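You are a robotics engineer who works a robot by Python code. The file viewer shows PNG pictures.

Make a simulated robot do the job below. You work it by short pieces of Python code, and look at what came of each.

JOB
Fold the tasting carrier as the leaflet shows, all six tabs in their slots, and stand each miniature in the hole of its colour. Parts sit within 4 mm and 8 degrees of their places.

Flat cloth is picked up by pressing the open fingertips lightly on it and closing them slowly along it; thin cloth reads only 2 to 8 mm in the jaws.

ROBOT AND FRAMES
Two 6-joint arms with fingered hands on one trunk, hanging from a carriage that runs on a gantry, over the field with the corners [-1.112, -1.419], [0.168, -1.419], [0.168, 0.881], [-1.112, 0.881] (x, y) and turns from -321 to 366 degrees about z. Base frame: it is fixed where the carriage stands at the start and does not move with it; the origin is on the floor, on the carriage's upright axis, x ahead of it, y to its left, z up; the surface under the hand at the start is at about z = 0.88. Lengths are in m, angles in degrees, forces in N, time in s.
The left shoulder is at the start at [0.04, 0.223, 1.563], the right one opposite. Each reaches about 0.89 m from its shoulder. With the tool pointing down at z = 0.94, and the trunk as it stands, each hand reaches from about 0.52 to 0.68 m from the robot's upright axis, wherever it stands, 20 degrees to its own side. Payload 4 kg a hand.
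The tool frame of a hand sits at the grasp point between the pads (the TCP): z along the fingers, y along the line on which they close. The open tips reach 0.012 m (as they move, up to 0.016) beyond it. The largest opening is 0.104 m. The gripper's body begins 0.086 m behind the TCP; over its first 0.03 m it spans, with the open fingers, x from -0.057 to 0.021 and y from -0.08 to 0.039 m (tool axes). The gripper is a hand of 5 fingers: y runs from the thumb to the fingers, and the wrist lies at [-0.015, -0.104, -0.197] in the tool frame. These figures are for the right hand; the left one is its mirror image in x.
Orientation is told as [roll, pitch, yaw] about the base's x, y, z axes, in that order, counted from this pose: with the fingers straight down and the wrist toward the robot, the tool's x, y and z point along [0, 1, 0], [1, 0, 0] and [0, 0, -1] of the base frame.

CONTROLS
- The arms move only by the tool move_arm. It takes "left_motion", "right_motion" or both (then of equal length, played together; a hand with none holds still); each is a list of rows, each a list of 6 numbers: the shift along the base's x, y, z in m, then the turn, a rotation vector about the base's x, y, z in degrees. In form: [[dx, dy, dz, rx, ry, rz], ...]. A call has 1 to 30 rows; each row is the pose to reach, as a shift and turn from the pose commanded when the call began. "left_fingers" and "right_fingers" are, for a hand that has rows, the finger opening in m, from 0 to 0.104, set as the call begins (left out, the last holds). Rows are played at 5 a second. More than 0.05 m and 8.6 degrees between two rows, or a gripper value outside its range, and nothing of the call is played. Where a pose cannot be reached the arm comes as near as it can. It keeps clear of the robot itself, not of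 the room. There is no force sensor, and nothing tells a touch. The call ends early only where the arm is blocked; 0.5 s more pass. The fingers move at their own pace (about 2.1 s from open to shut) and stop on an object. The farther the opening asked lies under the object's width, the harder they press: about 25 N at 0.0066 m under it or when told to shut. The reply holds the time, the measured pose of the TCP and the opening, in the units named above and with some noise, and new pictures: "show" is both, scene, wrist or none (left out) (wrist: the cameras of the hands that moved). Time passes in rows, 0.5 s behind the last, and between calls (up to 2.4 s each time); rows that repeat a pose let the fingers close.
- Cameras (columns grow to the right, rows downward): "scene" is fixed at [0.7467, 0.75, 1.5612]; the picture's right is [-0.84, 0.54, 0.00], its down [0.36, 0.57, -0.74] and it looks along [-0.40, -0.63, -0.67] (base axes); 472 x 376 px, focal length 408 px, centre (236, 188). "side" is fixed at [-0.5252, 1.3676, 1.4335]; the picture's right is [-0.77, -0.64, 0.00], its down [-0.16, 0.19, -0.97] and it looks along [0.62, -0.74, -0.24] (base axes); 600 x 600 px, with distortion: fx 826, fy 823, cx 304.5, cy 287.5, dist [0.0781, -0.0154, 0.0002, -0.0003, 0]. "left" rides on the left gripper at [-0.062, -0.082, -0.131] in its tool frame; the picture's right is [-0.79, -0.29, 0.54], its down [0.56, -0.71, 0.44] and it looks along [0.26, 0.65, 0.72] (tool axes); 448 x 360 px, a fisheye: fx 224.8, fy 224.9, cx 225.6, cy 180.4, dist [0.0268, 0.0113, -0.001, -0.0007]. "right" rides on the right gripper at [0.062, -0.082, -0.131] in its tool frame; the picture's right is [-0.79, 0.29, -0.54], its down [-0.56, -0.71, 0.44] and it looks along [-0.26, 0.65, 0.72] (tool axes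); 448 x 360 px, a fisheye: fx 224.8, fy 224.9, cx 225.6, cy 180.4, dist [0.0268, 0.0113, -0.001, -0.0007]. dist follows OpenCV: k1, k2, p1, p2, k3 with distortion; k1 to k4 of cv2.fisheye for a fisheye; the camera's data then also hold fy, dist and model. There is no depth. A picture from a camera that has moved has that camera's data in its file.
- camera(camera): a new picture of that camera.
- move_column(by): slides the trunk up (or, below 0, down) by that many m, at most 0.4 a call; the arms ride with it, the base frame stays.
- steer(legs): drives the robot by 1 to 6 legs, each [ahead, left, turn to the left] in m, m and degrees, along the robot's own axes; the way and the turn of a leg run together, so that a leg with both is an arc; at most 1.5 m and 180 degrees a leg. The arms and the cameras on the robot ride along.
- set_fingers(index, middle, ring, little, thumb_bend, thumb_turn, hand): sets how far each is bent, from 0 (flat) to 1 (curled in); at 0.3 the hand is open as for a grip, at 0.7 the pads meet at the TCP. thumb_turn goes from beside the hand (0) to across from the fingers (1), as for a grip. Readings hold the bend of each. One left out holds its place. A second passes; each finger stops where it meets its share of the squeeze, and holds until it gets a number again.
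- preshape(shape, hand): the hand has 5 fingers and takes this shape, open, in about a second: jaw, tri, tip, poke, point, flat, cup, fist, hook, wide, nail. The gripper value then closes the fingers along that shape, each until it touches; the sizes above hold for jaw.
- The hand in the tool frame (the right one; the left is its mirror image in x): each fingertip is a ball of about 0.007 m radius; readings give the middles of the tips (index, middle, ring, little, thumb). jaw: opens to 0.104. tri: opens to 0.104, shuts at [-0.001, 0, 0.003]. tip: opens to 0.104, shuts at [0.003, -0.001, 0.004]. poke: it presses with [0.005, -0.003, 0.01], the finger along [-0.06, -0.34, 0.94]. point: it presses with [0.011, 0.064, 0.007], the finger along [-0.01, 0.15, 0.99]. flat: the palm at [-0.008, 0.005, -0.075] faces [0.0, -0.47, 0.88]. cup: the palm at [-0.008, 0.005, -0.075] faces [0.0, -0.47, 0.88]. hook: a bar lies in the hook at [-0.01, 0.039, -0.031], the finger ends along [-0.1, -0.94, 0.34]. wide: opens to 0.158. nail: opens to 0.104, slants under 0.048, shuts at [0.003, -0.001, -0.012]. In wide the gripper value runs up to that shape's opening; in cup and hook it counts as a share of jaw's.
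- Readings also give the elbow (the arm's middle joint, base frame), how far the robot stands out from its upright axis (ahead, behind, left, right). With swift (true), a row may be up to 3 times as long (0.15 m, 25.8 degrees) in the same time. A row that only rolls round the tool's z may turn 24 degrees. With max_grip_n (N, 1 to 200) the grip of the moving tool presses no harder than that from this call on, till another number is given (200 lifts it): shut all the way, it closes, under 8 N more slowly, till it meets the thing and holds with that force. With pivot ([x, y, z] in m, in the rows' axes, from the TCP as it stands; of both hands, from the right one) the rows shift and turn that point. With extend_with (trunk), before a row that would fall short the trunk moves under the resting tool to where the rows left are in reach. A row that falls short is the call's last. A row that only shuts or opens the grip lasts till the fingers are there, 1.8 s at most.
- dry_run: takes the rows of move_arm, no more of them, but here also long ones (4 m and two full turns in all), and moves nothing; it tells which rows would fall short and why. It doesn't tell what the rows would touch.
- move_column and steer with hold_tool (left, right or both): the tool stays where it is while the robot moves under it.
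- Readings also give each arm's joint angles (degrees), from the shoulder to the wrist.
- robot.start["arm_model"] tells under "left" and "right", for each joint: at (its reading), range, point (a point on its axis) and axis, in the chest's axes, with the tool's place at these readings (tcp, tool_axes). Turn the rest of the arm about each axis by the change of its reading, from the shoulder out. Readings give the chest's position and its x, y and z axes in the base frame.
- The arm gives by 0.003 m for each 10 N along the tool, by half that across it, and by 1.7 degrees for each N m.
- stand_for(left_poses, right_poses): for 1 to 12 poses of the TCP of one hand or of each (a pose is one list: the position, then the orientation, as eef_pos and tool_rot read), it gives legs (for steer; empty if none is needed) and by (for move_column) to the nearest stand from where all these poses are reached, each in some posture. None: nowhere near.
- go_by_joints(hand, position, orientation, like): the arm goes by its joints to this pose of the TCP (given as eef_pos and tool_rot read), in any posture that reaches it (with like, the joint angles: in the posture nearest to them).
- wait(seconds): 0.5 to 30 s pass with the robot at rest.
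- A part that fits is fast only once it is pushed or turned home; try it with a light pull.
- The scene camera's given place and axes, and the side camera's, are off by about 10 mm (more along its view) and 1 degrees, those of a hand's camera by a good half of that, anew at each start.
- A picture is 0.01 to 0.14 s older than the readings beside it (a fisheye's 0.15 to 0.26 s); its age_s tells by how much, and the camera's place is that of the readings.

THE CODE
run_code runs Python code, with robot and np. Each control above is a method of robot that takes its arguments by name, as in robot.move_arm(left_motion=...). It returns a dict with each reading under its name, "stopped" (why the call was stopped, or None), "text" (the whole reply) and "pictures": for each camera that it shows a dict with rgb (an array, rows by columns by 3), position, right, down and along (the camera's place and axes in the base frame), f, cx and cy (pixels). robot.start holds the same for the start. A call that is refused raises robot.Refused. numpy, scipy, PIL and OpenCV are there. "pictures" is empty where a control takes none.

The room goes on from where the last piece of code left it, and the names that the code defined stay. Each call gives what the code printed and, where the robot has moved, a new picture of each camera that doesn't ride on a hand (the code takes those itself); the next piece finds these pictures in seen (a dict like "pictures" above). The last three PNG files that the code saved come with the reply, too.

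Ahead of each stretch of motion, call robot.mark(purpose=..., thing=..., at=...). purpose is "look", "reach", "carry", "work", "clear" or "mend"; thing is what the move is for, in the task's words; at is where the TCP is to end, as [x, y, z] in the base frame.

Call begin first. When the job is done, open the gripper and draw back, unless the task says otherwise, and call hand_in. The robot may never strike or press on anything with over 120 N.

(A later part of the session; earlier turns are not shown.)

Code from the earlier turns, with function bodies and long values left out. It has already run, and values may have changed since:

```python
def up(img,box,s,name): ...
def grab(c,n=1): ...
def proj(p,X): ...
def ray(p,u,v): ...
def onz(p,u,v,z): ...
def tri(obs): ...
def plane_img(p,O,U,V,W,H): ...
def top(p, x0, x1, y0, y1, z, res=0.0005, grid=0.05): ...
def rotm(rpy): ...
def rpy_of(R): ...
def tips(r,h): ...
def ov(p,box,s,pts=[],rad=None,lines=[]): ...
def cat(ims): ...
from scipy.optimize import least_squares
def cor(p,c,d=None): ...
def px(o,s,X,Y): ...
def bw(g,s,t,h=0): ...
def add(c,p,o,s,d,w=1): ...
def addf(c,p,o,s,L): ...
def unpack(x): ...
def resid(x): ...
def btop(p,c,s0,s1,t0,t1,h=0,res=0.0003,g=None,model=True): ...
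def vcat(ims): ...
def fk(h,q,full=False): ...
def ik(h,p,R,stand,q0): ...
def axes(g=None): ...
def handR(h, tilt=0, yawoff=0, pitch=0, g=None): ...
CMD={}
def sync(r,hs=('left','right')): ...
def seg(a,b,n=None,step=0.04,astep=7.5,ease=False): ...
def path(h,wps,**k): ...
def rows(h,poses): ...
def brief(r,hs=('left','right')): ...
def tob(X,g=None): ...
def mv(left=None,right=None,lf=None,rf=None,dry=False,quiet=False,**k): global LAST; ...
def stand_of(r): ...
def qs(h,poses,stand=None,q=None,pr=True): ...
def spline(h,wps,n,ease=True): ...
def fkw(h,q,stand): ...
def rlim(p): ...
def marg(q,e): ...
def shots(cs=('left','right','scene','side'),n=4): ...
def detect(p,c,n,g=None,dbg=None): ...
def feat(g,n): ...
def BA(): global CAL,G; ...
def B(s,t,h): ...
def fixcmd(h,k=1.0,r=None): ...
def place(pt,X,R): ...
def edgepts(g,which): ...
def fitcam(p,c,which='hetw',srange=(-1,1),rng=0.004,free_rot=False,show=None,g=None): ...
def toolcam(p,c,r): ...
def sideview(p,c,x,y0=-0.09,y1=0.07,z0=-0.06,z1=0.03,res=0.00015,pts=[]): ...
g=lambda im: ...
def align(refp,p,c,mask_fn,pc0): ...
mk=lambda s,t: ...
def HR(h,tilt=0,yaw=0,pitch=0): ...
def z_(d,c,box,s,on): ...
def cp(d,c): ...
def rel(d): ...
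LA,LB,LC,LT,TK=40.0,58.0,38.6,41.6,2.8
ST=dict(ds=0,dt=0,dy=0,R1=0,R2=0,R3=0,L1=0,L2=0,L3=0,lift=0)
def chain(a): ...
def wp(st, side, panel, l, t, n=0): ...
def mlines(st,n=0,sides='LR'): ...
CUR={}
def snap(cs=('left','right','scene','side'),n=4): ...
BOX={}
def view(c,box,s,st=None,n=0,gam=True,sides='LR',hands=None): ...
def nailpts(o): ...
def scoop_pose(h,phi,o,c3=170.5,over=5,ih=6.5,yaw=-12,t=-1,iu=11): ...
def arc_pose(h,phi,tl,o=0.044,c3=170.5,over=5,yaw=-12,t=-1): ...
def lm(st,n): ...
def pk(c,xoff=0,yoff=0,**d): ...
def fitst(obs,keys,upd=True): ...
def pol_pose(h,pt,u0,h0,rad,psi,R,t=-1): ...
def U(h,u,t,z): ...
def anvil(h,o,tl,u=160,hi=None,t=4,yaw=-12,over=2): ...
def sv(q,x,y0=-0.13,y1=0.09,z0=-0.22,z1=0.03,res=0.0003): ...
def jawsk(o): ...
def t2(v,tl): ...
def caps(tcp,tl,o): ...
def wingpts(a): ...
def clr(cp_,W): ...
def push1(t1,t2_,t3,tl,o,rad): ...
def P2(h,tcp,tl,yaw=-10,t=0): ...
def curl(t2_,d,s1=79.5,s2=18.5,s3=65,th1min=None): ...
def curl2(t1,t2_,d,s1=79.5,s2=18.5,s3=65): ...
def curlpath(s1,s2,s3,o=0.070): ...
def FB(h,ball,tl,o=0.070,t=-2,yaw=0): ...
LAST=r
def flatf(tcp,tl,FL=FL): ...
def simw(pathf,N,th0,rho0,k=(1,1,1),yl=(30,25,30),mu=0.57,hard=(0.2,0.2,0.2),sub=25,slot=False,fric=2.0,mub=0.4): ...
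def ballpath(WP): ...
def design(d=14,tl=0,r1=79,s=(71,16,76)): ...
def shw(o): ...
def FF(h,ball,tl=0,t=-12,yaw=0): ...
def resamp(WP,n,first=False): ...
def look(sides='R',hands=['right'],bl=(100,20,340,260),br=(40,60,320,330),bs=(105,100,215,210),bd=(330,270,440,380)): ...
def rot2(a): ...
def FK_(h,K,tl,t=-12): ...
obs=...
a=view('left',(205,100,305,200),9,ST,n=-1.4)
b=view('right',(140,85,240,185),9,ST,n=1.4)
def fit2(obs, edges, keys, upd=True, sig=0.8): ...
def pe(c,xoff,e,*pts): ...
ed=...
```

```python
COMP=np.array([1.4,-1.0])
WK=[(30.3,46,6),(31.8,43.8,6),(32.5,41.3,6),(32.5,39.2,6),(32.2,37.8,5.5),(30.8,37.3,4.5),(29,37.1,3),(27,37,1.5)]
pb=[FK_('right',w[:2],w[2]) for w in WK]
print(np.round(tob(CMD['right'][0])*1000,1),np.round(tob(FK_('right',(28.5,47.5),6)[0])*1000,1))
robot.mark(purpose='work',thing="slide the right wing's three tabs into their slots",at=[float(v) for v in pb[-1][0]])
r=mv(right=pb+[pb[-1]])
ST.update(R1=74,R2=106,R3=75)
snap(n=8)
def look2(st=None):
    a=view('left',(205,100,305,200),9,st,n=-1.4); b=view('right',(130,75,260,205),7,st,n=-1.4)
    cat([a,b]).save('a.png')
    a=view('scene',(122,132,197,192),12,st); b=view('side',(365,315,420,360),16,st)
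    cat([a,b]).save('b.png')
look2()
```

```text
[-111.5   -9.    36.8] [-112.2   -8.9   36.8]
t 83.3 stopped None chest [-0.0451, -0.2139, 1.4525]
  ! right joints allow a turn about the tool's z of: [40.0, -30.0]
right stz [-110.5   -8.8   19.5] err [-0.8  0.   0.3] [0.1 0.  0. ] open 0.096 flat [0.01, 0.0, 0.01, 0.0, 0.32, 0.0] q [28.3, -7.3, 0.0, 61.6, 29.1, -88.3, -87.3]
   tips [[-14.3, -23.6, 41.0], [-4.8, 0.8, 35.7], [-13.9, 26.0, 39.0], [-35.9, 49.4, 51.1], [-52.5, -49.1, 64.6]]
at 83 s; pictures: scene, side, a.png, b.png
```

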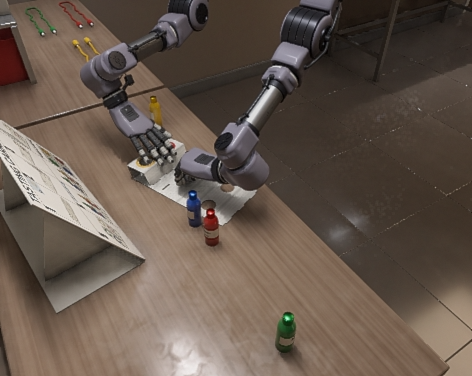

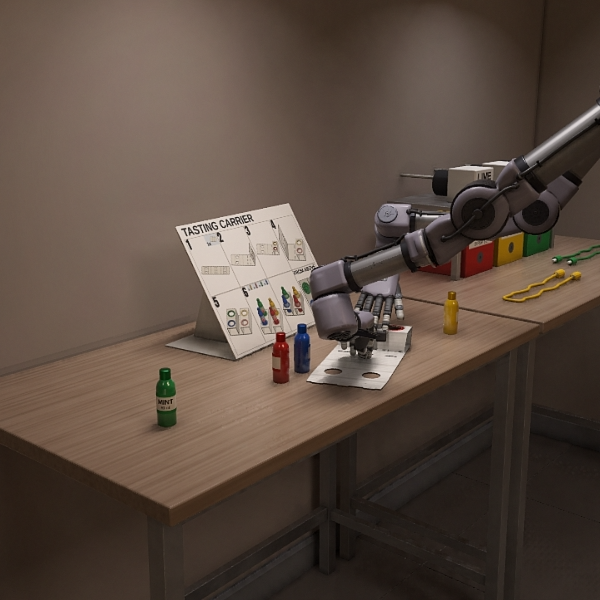

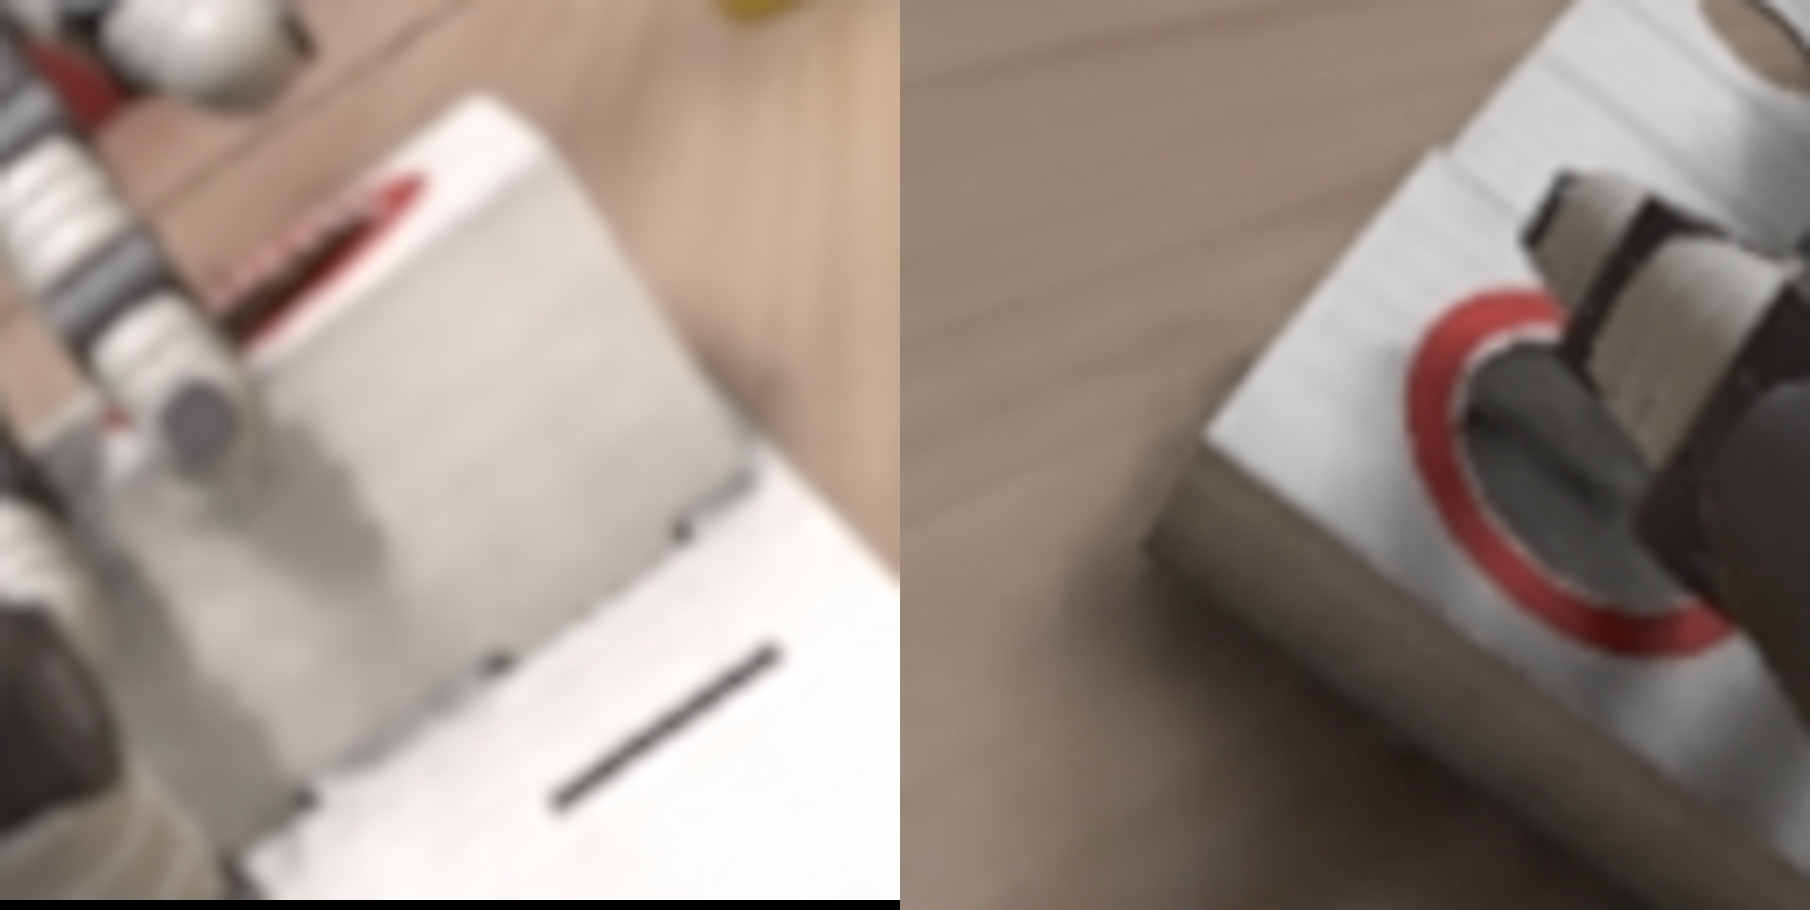

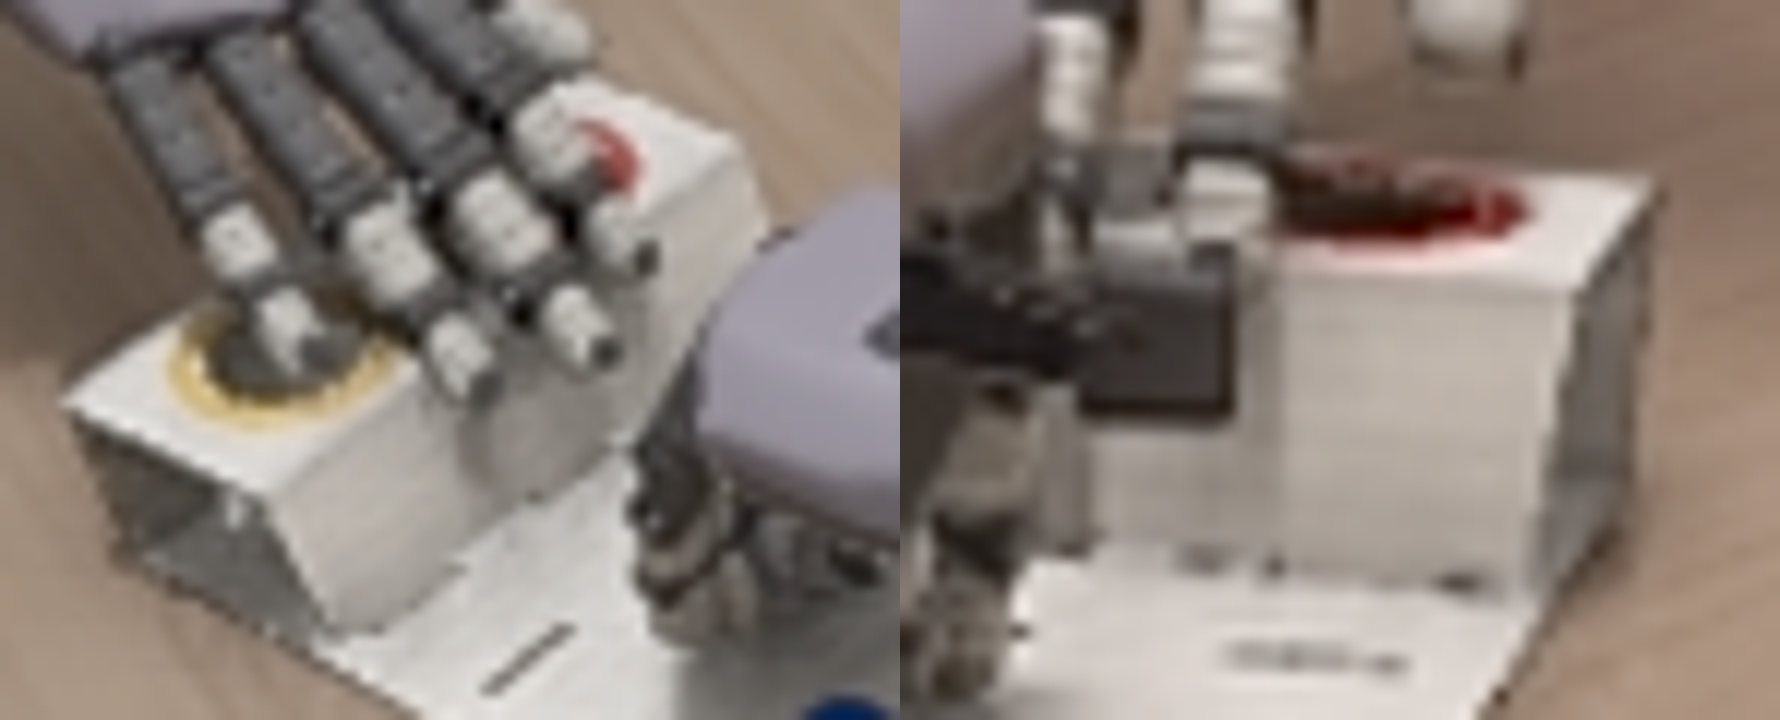

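```python
obs=pk('left',0,s_L_N=(667,729),e_R_N_o=(752,465),c3_R_N_m=(548,150),c2_R_N_o=(482,92))+pk('right',900,c2_R_N_m=(1208,437),c1_R_N_o=(1143,548),c3_R_N_o=(1438,145))+pk('scene',0,c2_R_F_o=(62,403),c3_R_F_m=(265,503),e_R_F_o=(330,635),c3_R_N_m=(738,140),h_R_F_o=(280,358),s_L_F=(528,660))+pk('side',900,c3_R_N_m=(1578,288),e_R_N_o=(1530,590),c2_R_N_o=(1655,178),s_L_N=(1315,658))
fit2(obs,[],['R1','R2','R3','ds','dt','dy'])
look2(ST)
```

```text
{'R1': (69.9, 1.1), 'R2': (107.4, 1.1), 'R3': (80.1, 2.8), 'ds': (9.6, 0.7), 'dt': (3.3, 0.4), 'dy': (0.3, 0.3)} rms 0.57 [ 0.4  0.1 -0.1 -0.2  0.7  0.8] edge res []
R [[74.0, -1.4], [87.7, 36.2], [29.8, 38.9], [20.8, -1.7]]
at 83 s; pictures: a.png, b.png
```

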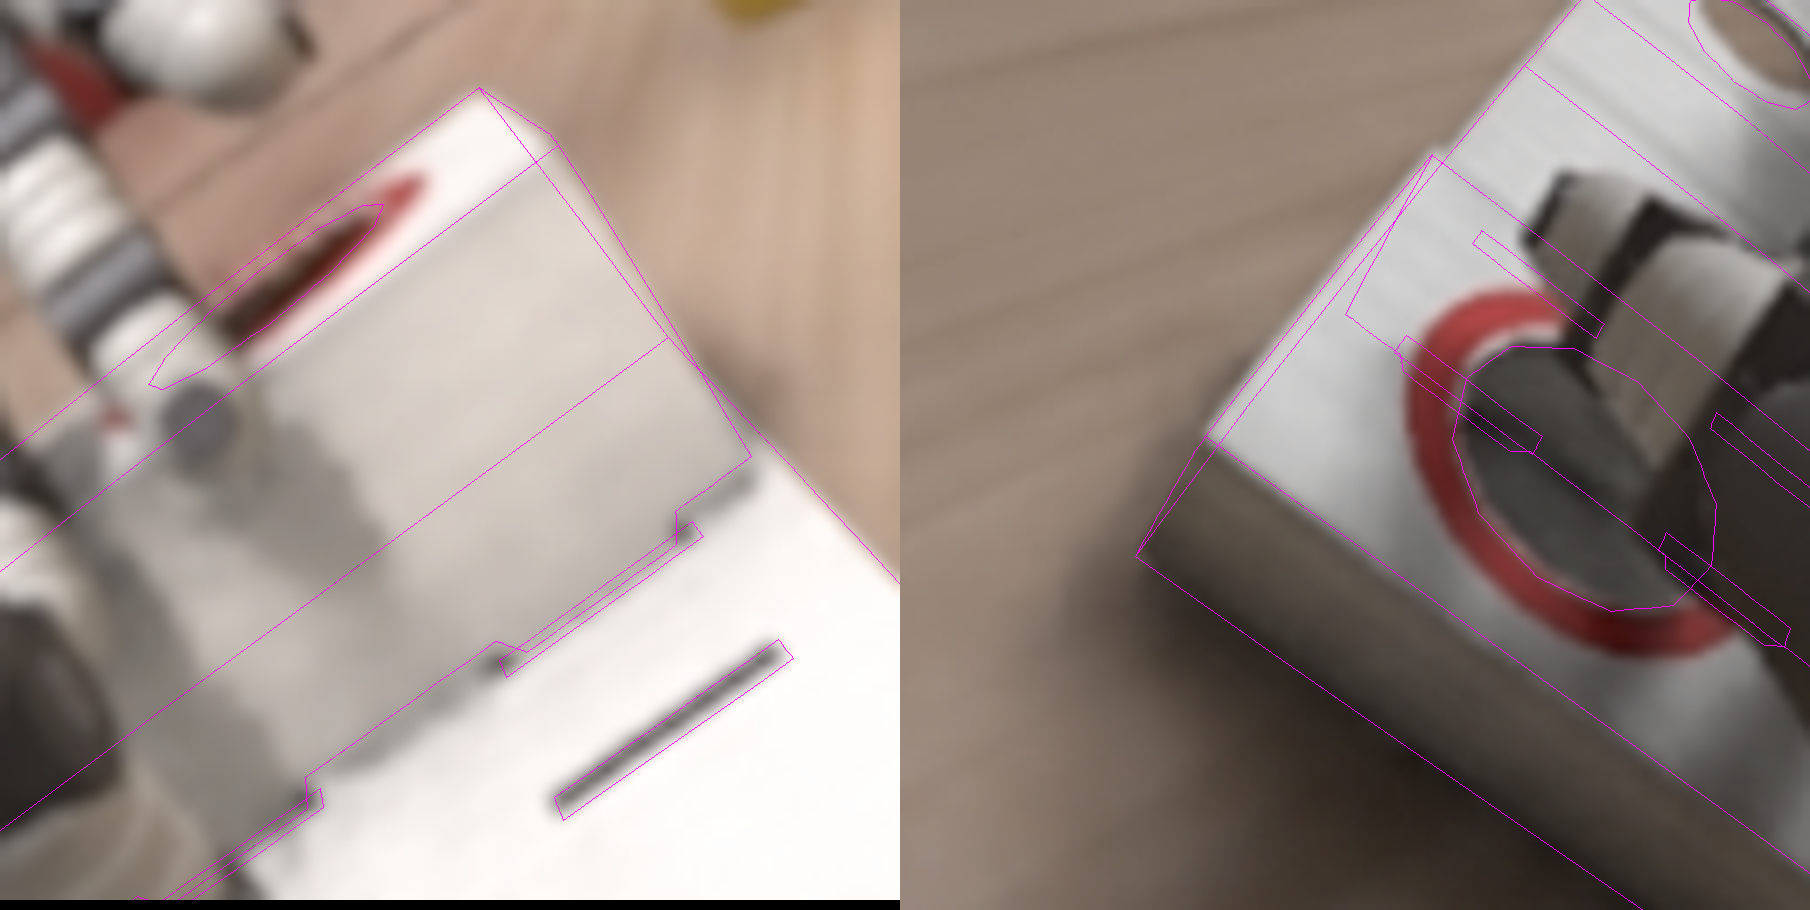

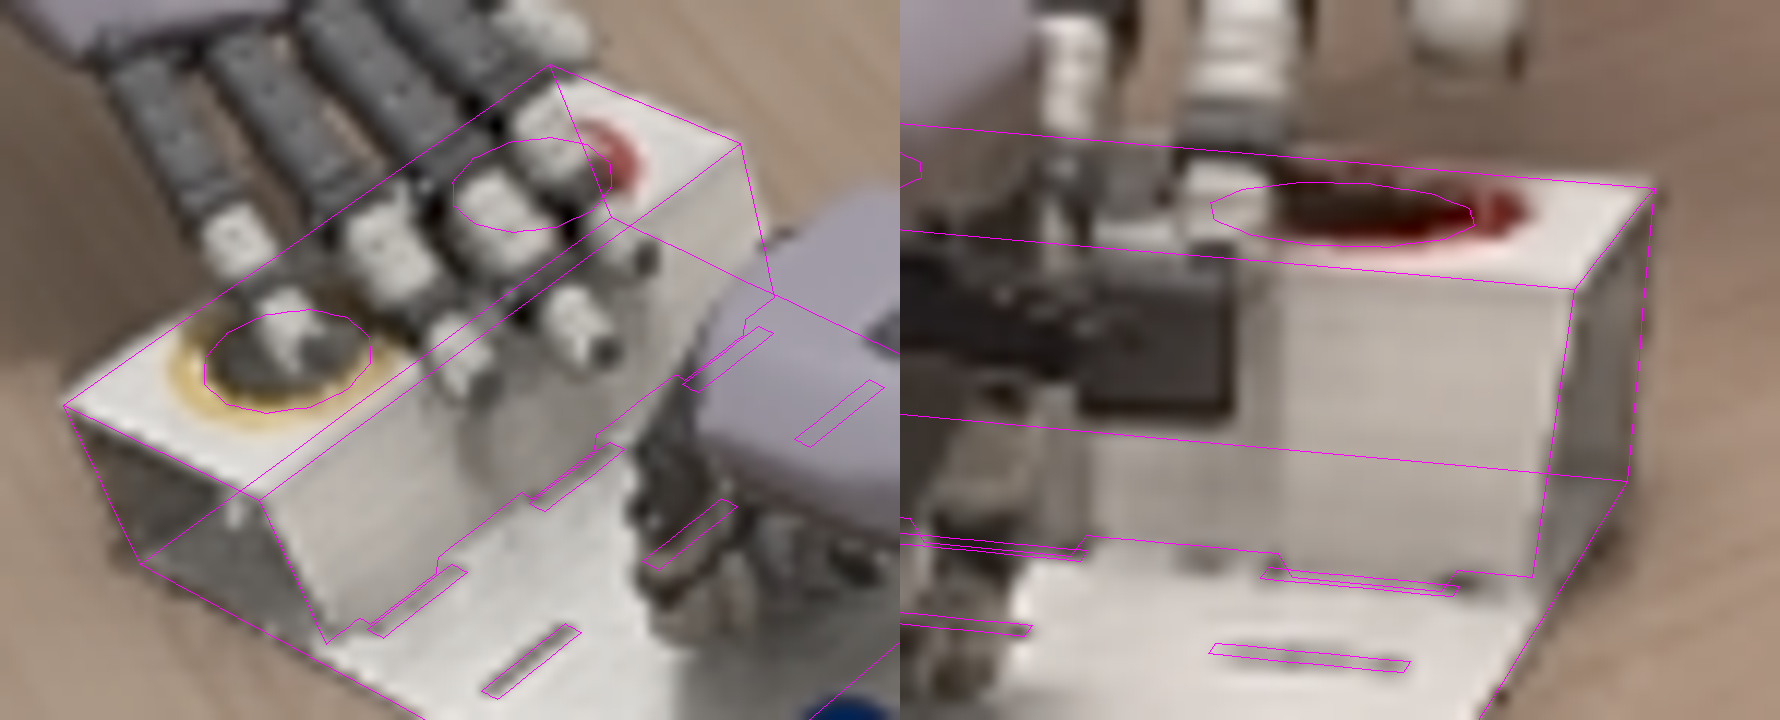

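```python
def ball_now(h):
    p,R=CMD[h]; b=tob(p+R@np.array([0,0.1052,-0.019]))*1000
    return np.array([(ST['ds']-b[0]) if h=='right' else (b[0]-ST['ds']),b[2]])
KOFF=rot2(-1.5)@(np.array([29.8,38.9])-ball_now('right')); COMP=np.zeros(2); print(KOFF)
WK=resamp([(29.8,38.9,1.5),(27,38.3,-4),(23,37.7,-9),(19,37.2,-12.5),(15,36.8,-14)],8)
pb=[FK_('right',w[:2],w[2]) for w in WK]
d=mv(right=pb,dry=True)
if 'every row' in d['text']:
    robot.mark(purpose='work',thing='square the right tube and press its tabs home',at=[float(v) for v in pb[-1][0]])
    r=mv(right=pb+[pb[-1]])
    ST.update(R1=88,R2=92,R3=88)
    snap(n=8); look2(ST)
```

```text
[16.30052911  2.98788728]
every row is in reach
right fingertips at the last pose, as now bent (base frame): [[0.426, -0.022, 0.921], [0.444, -0.001, 0.919], [0.471, -0.002, 0.92], [0.503, -0.015, 0.926], [0.419, -0.071, 0.934]]
t 85.5 stopped None chest [-0.045, -0.2141, 1.4525]
  ! right joints allow a turn about the tool's z of: [60.0, -10.0]
right stz [-86.2  -9.2  -5.7] err [ 0.2 -0.5  0.4] [ 0.2 -0.2  0.2] open 0.096 flat [0.0, 0.0, 0.0, 0.0, 0.32, 0.0] q [32.6, -2.7, 0.0, 46.1, 49.5, -81.5, -98.0]
   tips [[1.1, -24.4, 42.0], [11.4, 0.0, 38.2], [1.7, 26.3, 42.0], [-21.9, 49.0, 49.2], [-42.5, -49.8, 53.1]]
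at 86 s; pictures: scene, side, a.png, b.png
```

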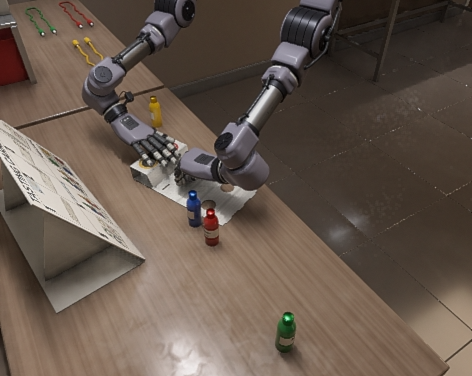

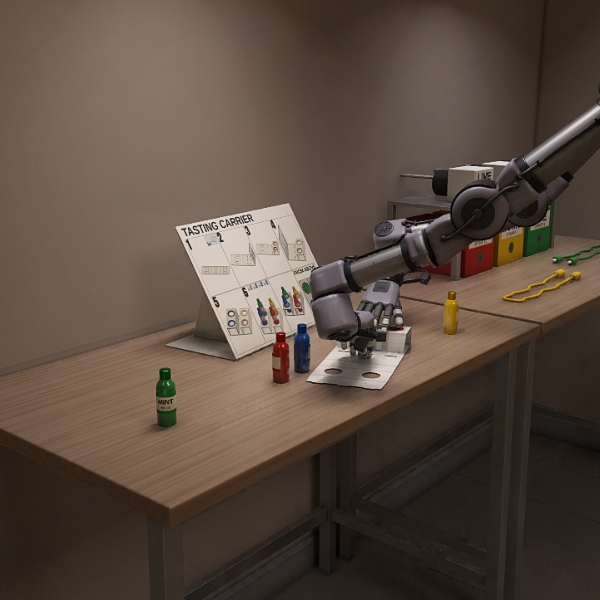

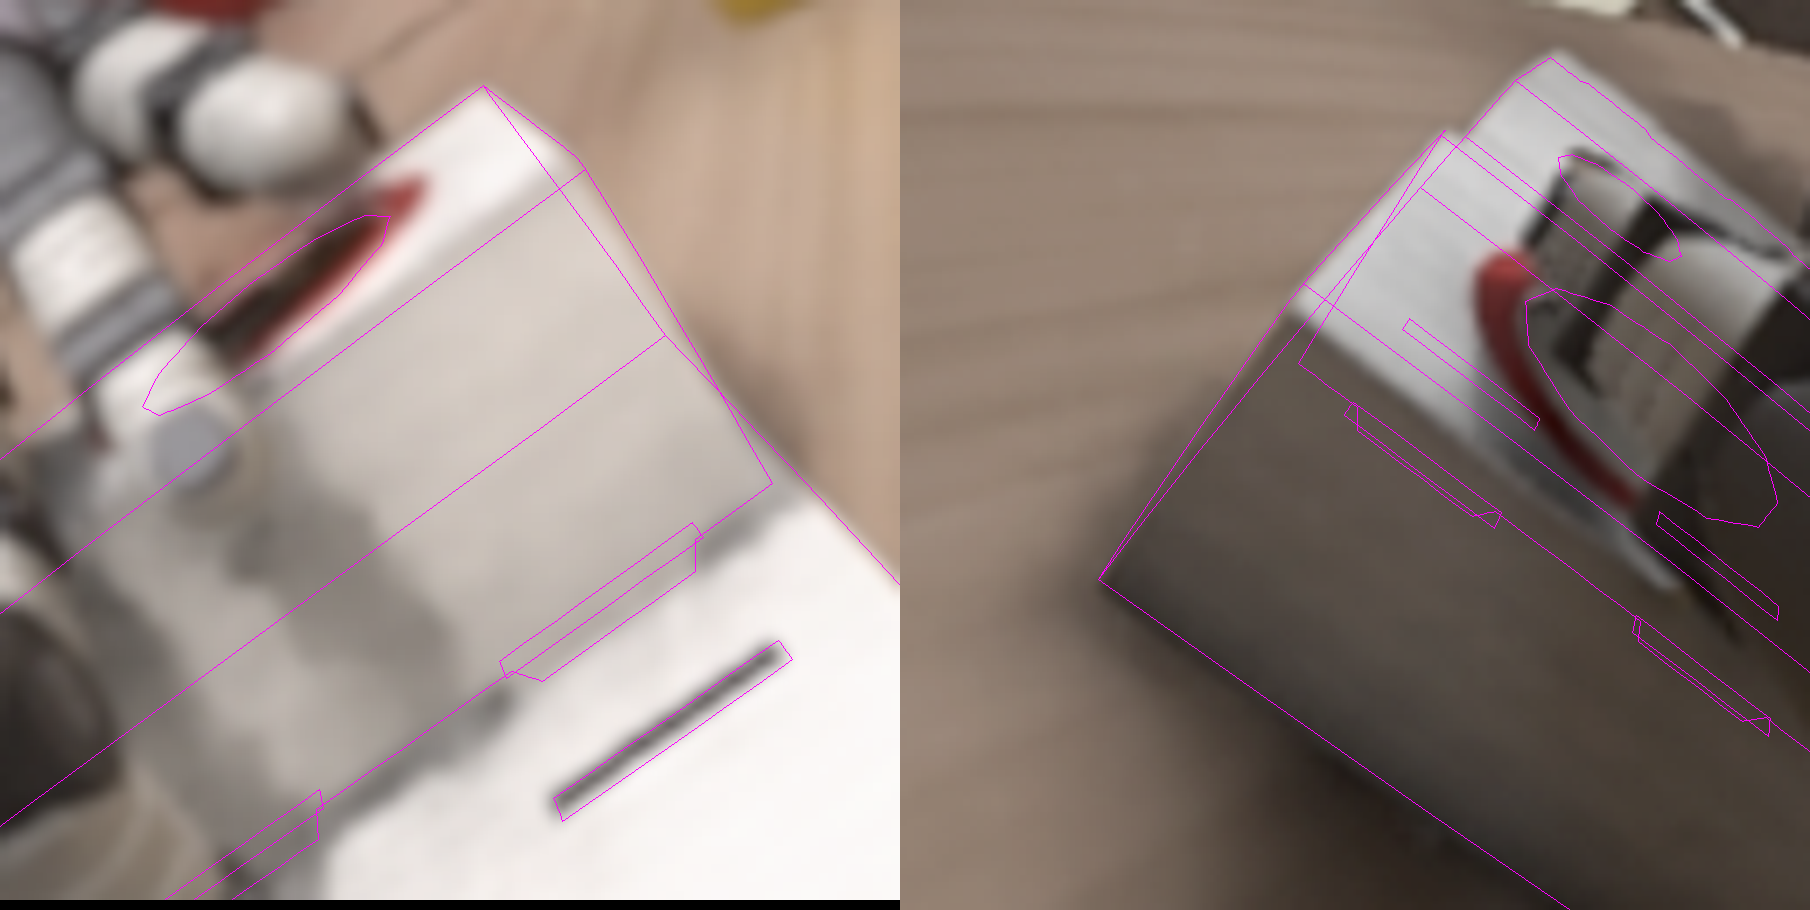

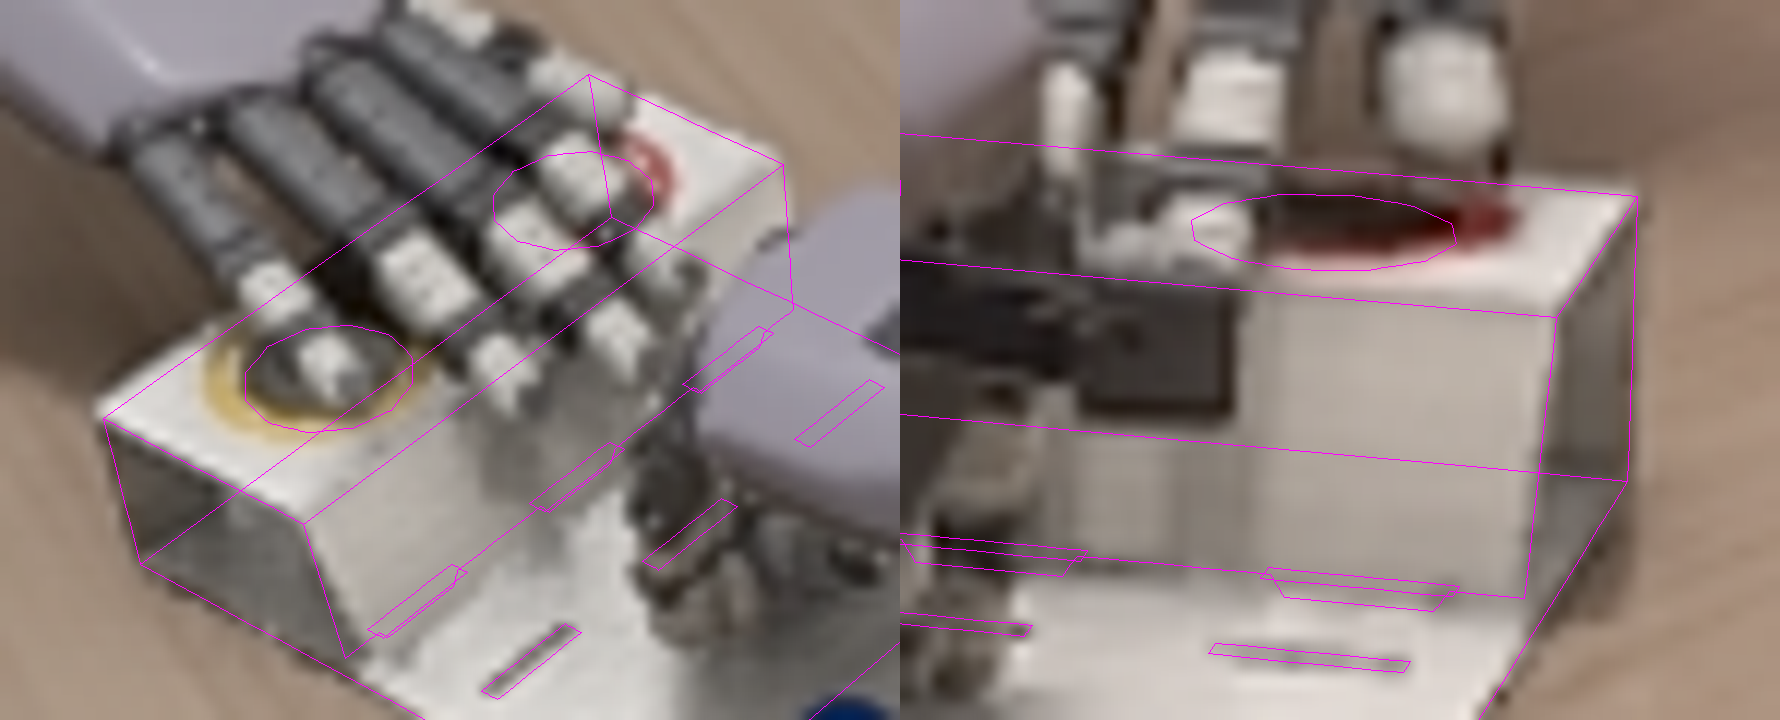

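```python
look2()
```

```text
at 86 s; pictures: a.png, b.png
```

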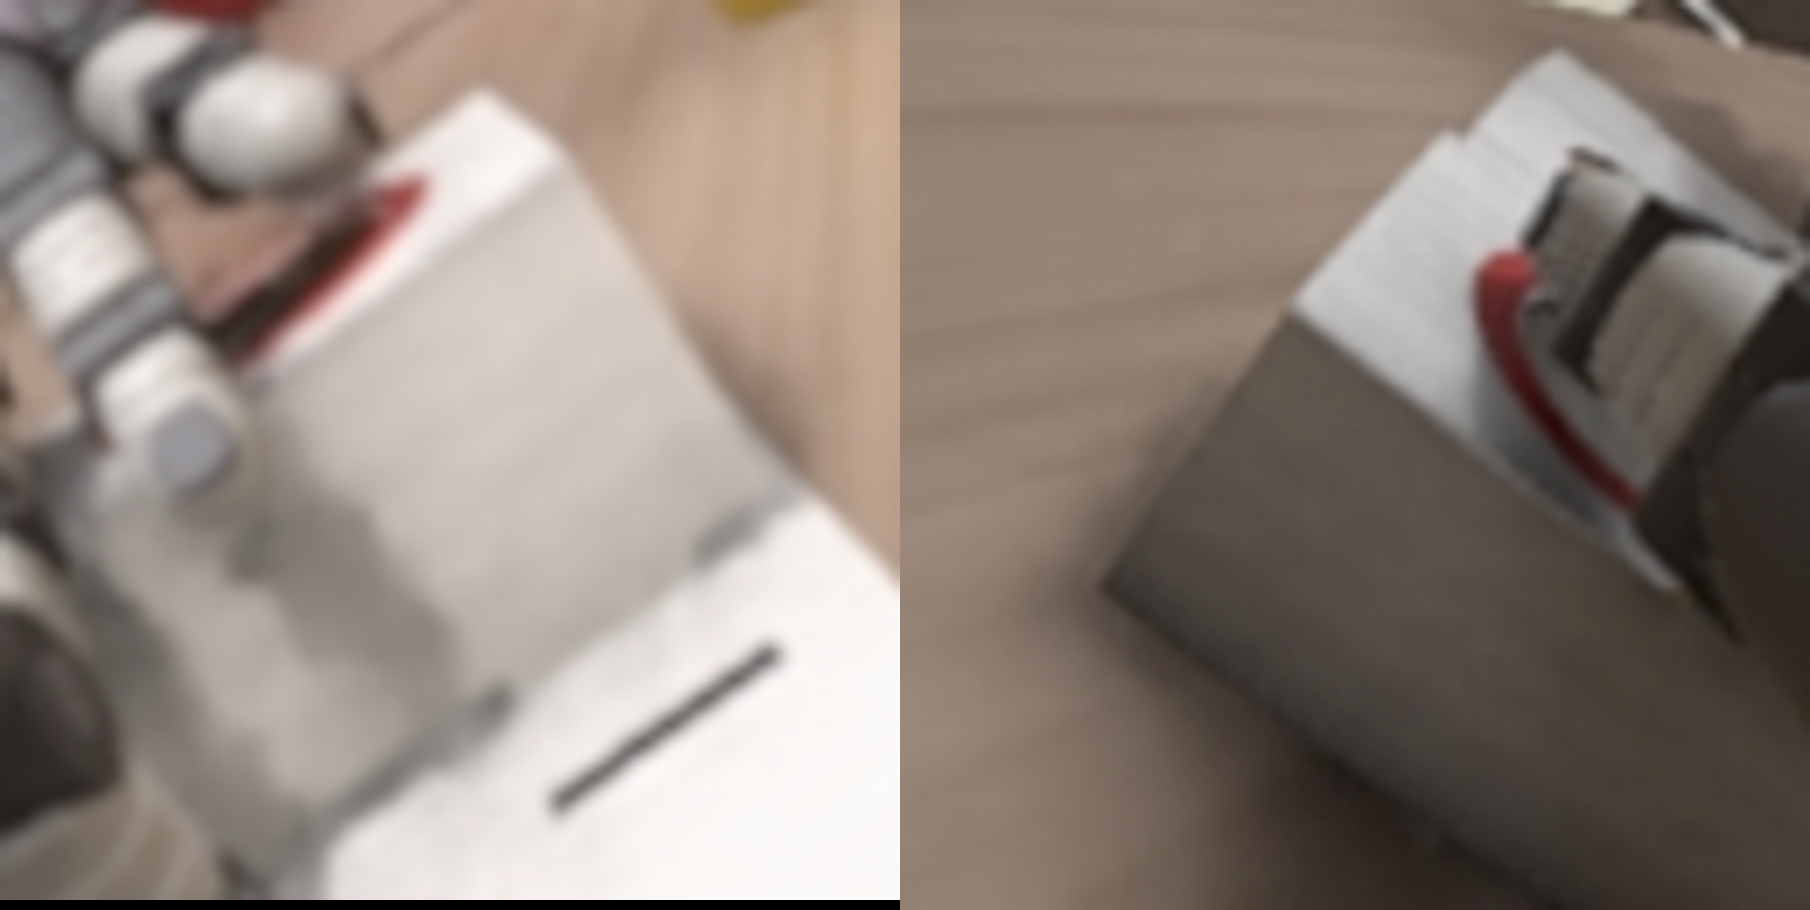

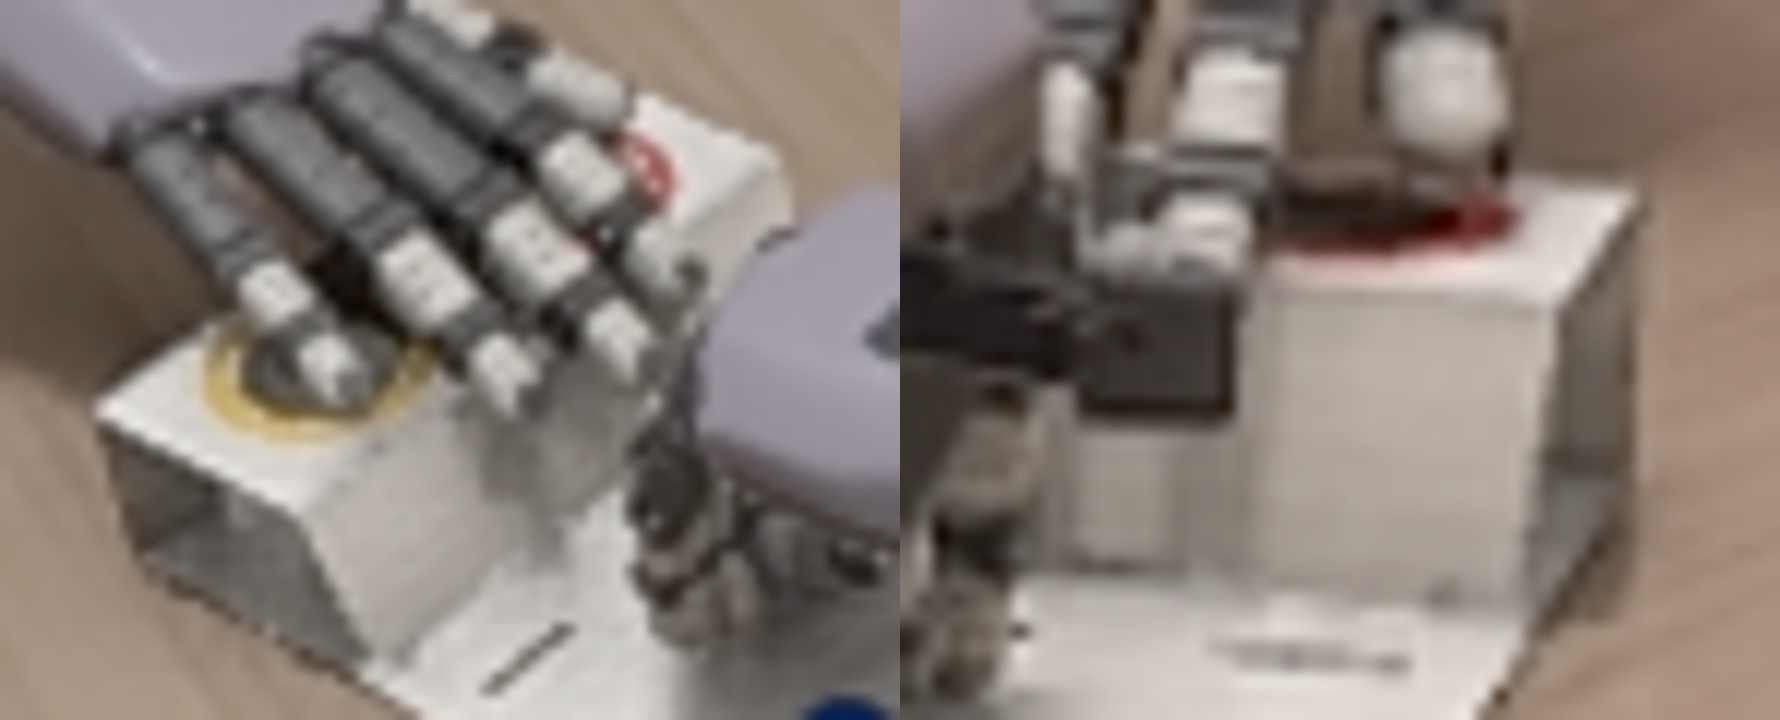

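```python
obs=pk('left',0,s_L_N=(667,729),e_R_N_o=(775,480),c3_R_N_m=(565,155),c2_R_N_o=(485,88),t_R_N_o=(610,625))+pk('right',900,c2_R_N_m=(1292,305),c1_R_N_o=(1100,587),c3_R_N_o=(1450,128))+pk('scene',0,c2_R_F_o=(97,410),c3_R_F_m=(300,512),e_R_F_o=(375,650),c3_R_N_m=(775,158),h_R_F_o=(320,372),s_L_F=(528,660))+pk('side',900,c3_R_N_m=(1558,308),c2_R_N_o=(1640,187),s_L_N=(1315,658))
fit2(obs,[],['R1','R2','R3','ds','dt','dy'])
look2(ST)
brief(LAST)
```

```text
{'R1': (86.8, 1.3), 'R2': (91.3, 1.5), 'R3': (77.6, 3.0), 'ds': (8.9, 0.8), 'dt': (3.3, 0.4), 'dy': (0.4, 0.3)} rms 0.46 [ 0.2 -0.  -0.1  0.3  0.1 -0.1] edge res []
R [[74.0, -1.4], [76.2, 38.5], [18.3, 40.5], [8.0, 0.2]]
t 85.5 stopped None chest [-0.045, -0.2141, 1.4525]
  ! right joints allow a turn about the tool's z of: [60.0, -10.0]
left stz [59.7  0.4 11.3] err [0.8 4.4 6. ] [ 0.  -0.6 -0.1] open 0.0 jaw [0.7, 0.71, 0.71, 0.71, 0.75, 1.0] q [43.6, -0.3, 0.0, 22.4, 66.2, -79.4, -112.0]
   tips [[53.5, -6.0, 9.6], [55.4, 9.8, 10.8], [56.7, 26.0, 13.7], [60.3, 44.5, 24.7], [59.6, 2.3, 11.8]]
right stz [-86.2  -9.2  -5.7] err [ 0.2 -0.5  0.4] [ 0.2 -0.2  0.2] open 0.096 flat [0.0, 0.0, 0.0, 0.0, 0.32, 0.0] q [32.6, -2.7, 0.0, 46.1, 49.5, -81.5, -98.0]
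   tips [[1.1, -24.4, 42.0], [11.4, 0.0, 38.2], [1.7, 26.3, 42.0], [-21.9, 49.0, 49.2], [-42.5, -49.8, 53.1]]
at 86 s; pictures: a.png, b.png
```

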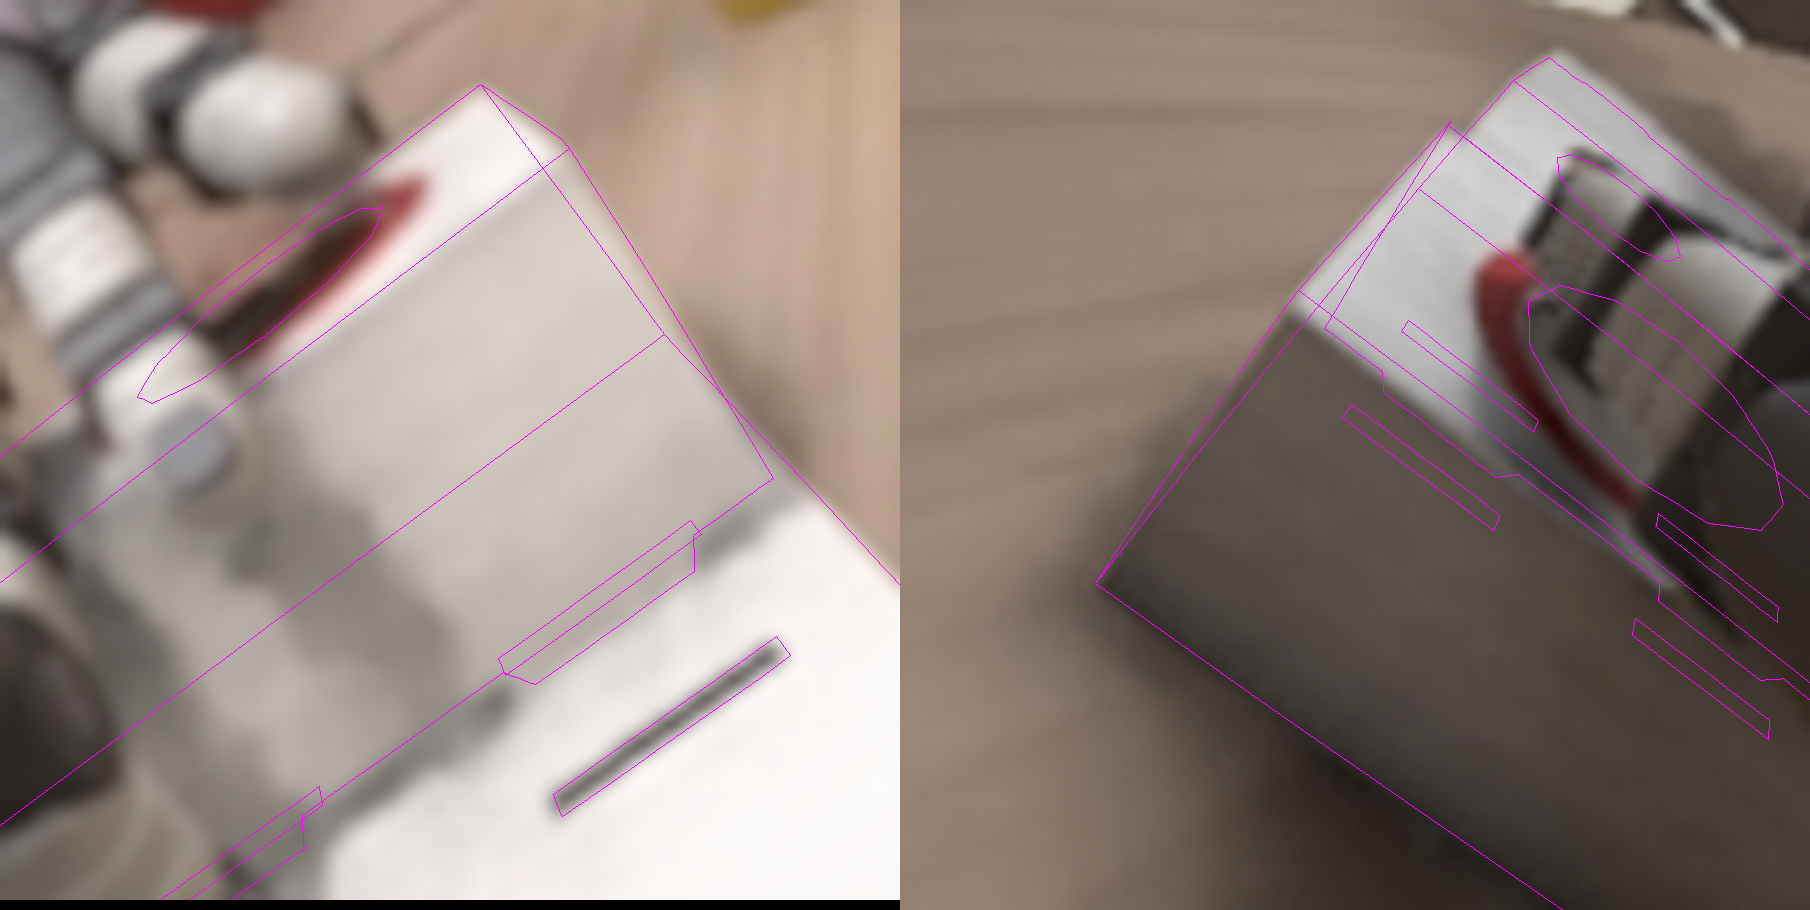

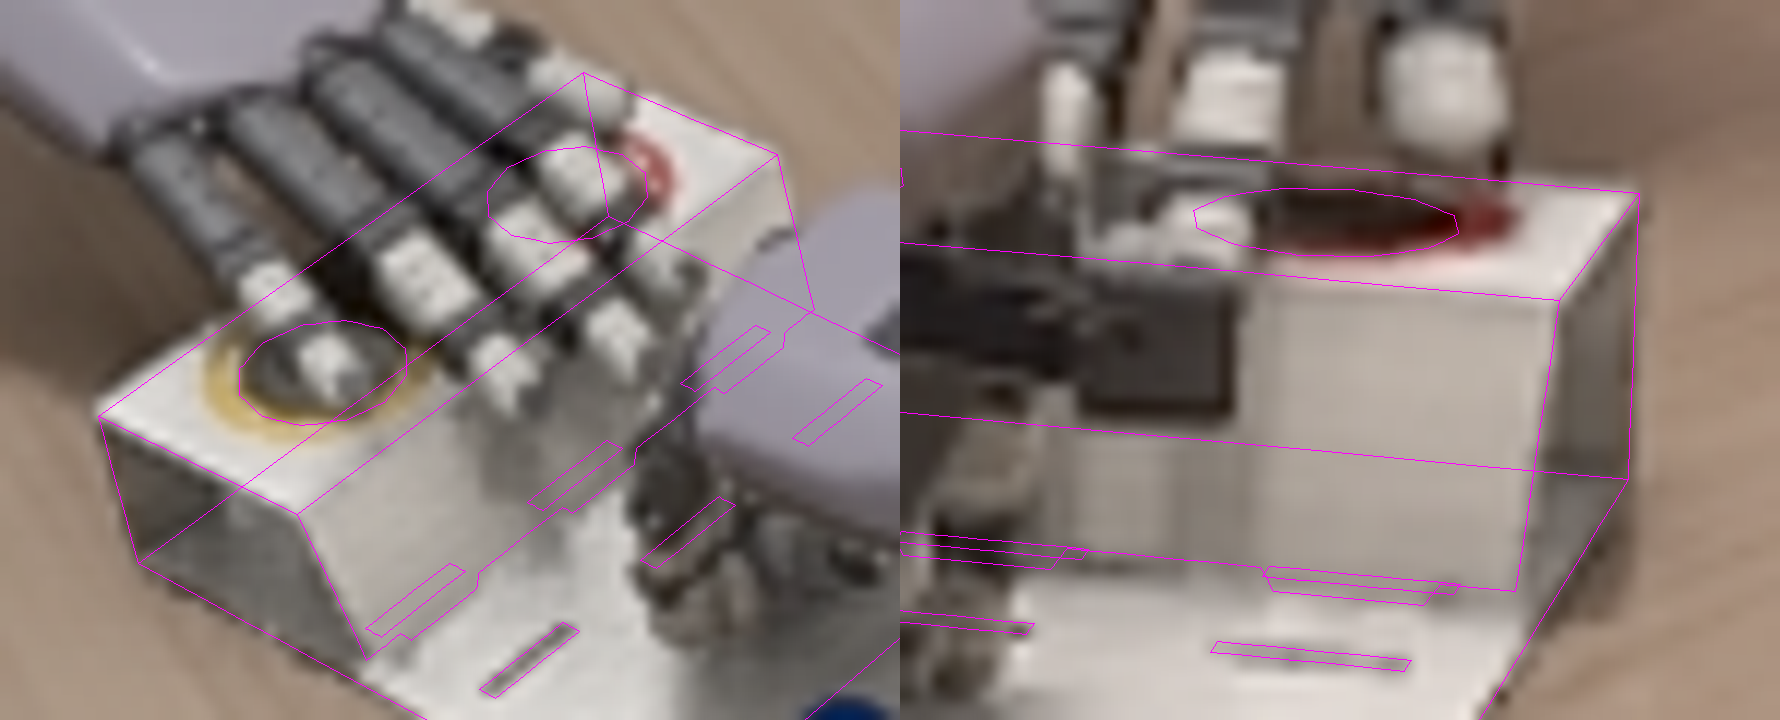

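```python
pb=spline('right',[P2('right',(97,30),-10,0,-10),P2('right',(97,80),-4,0,-6)],6)
d=mv(right=pb,dry=True)
if 'every row' in d['text']:
    robot.mark(purpose='mend',thing='right tube: regrip to square it, the tabs rode out of the slots',at=[float(v) for v in pb[-1][0]])
    r=mv(right=pb)
    r=robot.preshape(shape='jaw',hand='right'); LAST=r; brief(r,['right'])
    ST.update(R1=80,R2=80,R3=76)
    snap(n=6); look()
```

```text
every row is in reach
right fingertips at the last pose, as now bent (base frame): [[0.429, -0.014, 0.993], [0.448, 0.005, 0.988], [0.475, 0.006, 0.992], [0.505, -0.005, 1.003], [0.421, -0.061, 1.012]]
t 87.2 stopped None chest [-0.0451, -0.2141, 1.4525]
  ! right joints allow a turn about the tool's z of: [30.0, -50.0]
right stz [-87.3  -2.   79.5] err [ 0.9  0.7 -0.5] [-0.1 -0.1  0. ] open 0.0001 flat [0.01, 0.0, 0.0, 0.0, 0.32, 0.0] q [28.0, -8.0, 0.0, 71.9, 34.0, -96.0, -81.6]
   tips [[5.1, -17.6, 106.6], [16.5, 7.5, 105.4], [7.6, 33.8, 110.8], [-14.4, 56.4, 122.0], [-33.7, -42.4, 129.7]]
t 88.1 stopped None chest [-0.0451, -0.2141, 1.4525]
right stz [-87.7  -1.7  79.6] err [ 0.4  1.  -0.4] [-0.1 -0.   0. ] open 0.0982 jaw [0.3, 0.27, 0.25, 0.26, 0.32, 0.93] q [28.1, -7.9, 0.0, 71.8, 34.1, -96.0, -81.6]
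   tips [[-28.8, -12.3, 80.4], [-24.3, 8.6, 79.5], [-21.7, 30.1, 86.3], [-31.6, 54.5, 104.9], [-139.5, -8.6, 71.7]]
at 88 s; pictures: scene, side, a.png, b.png
```

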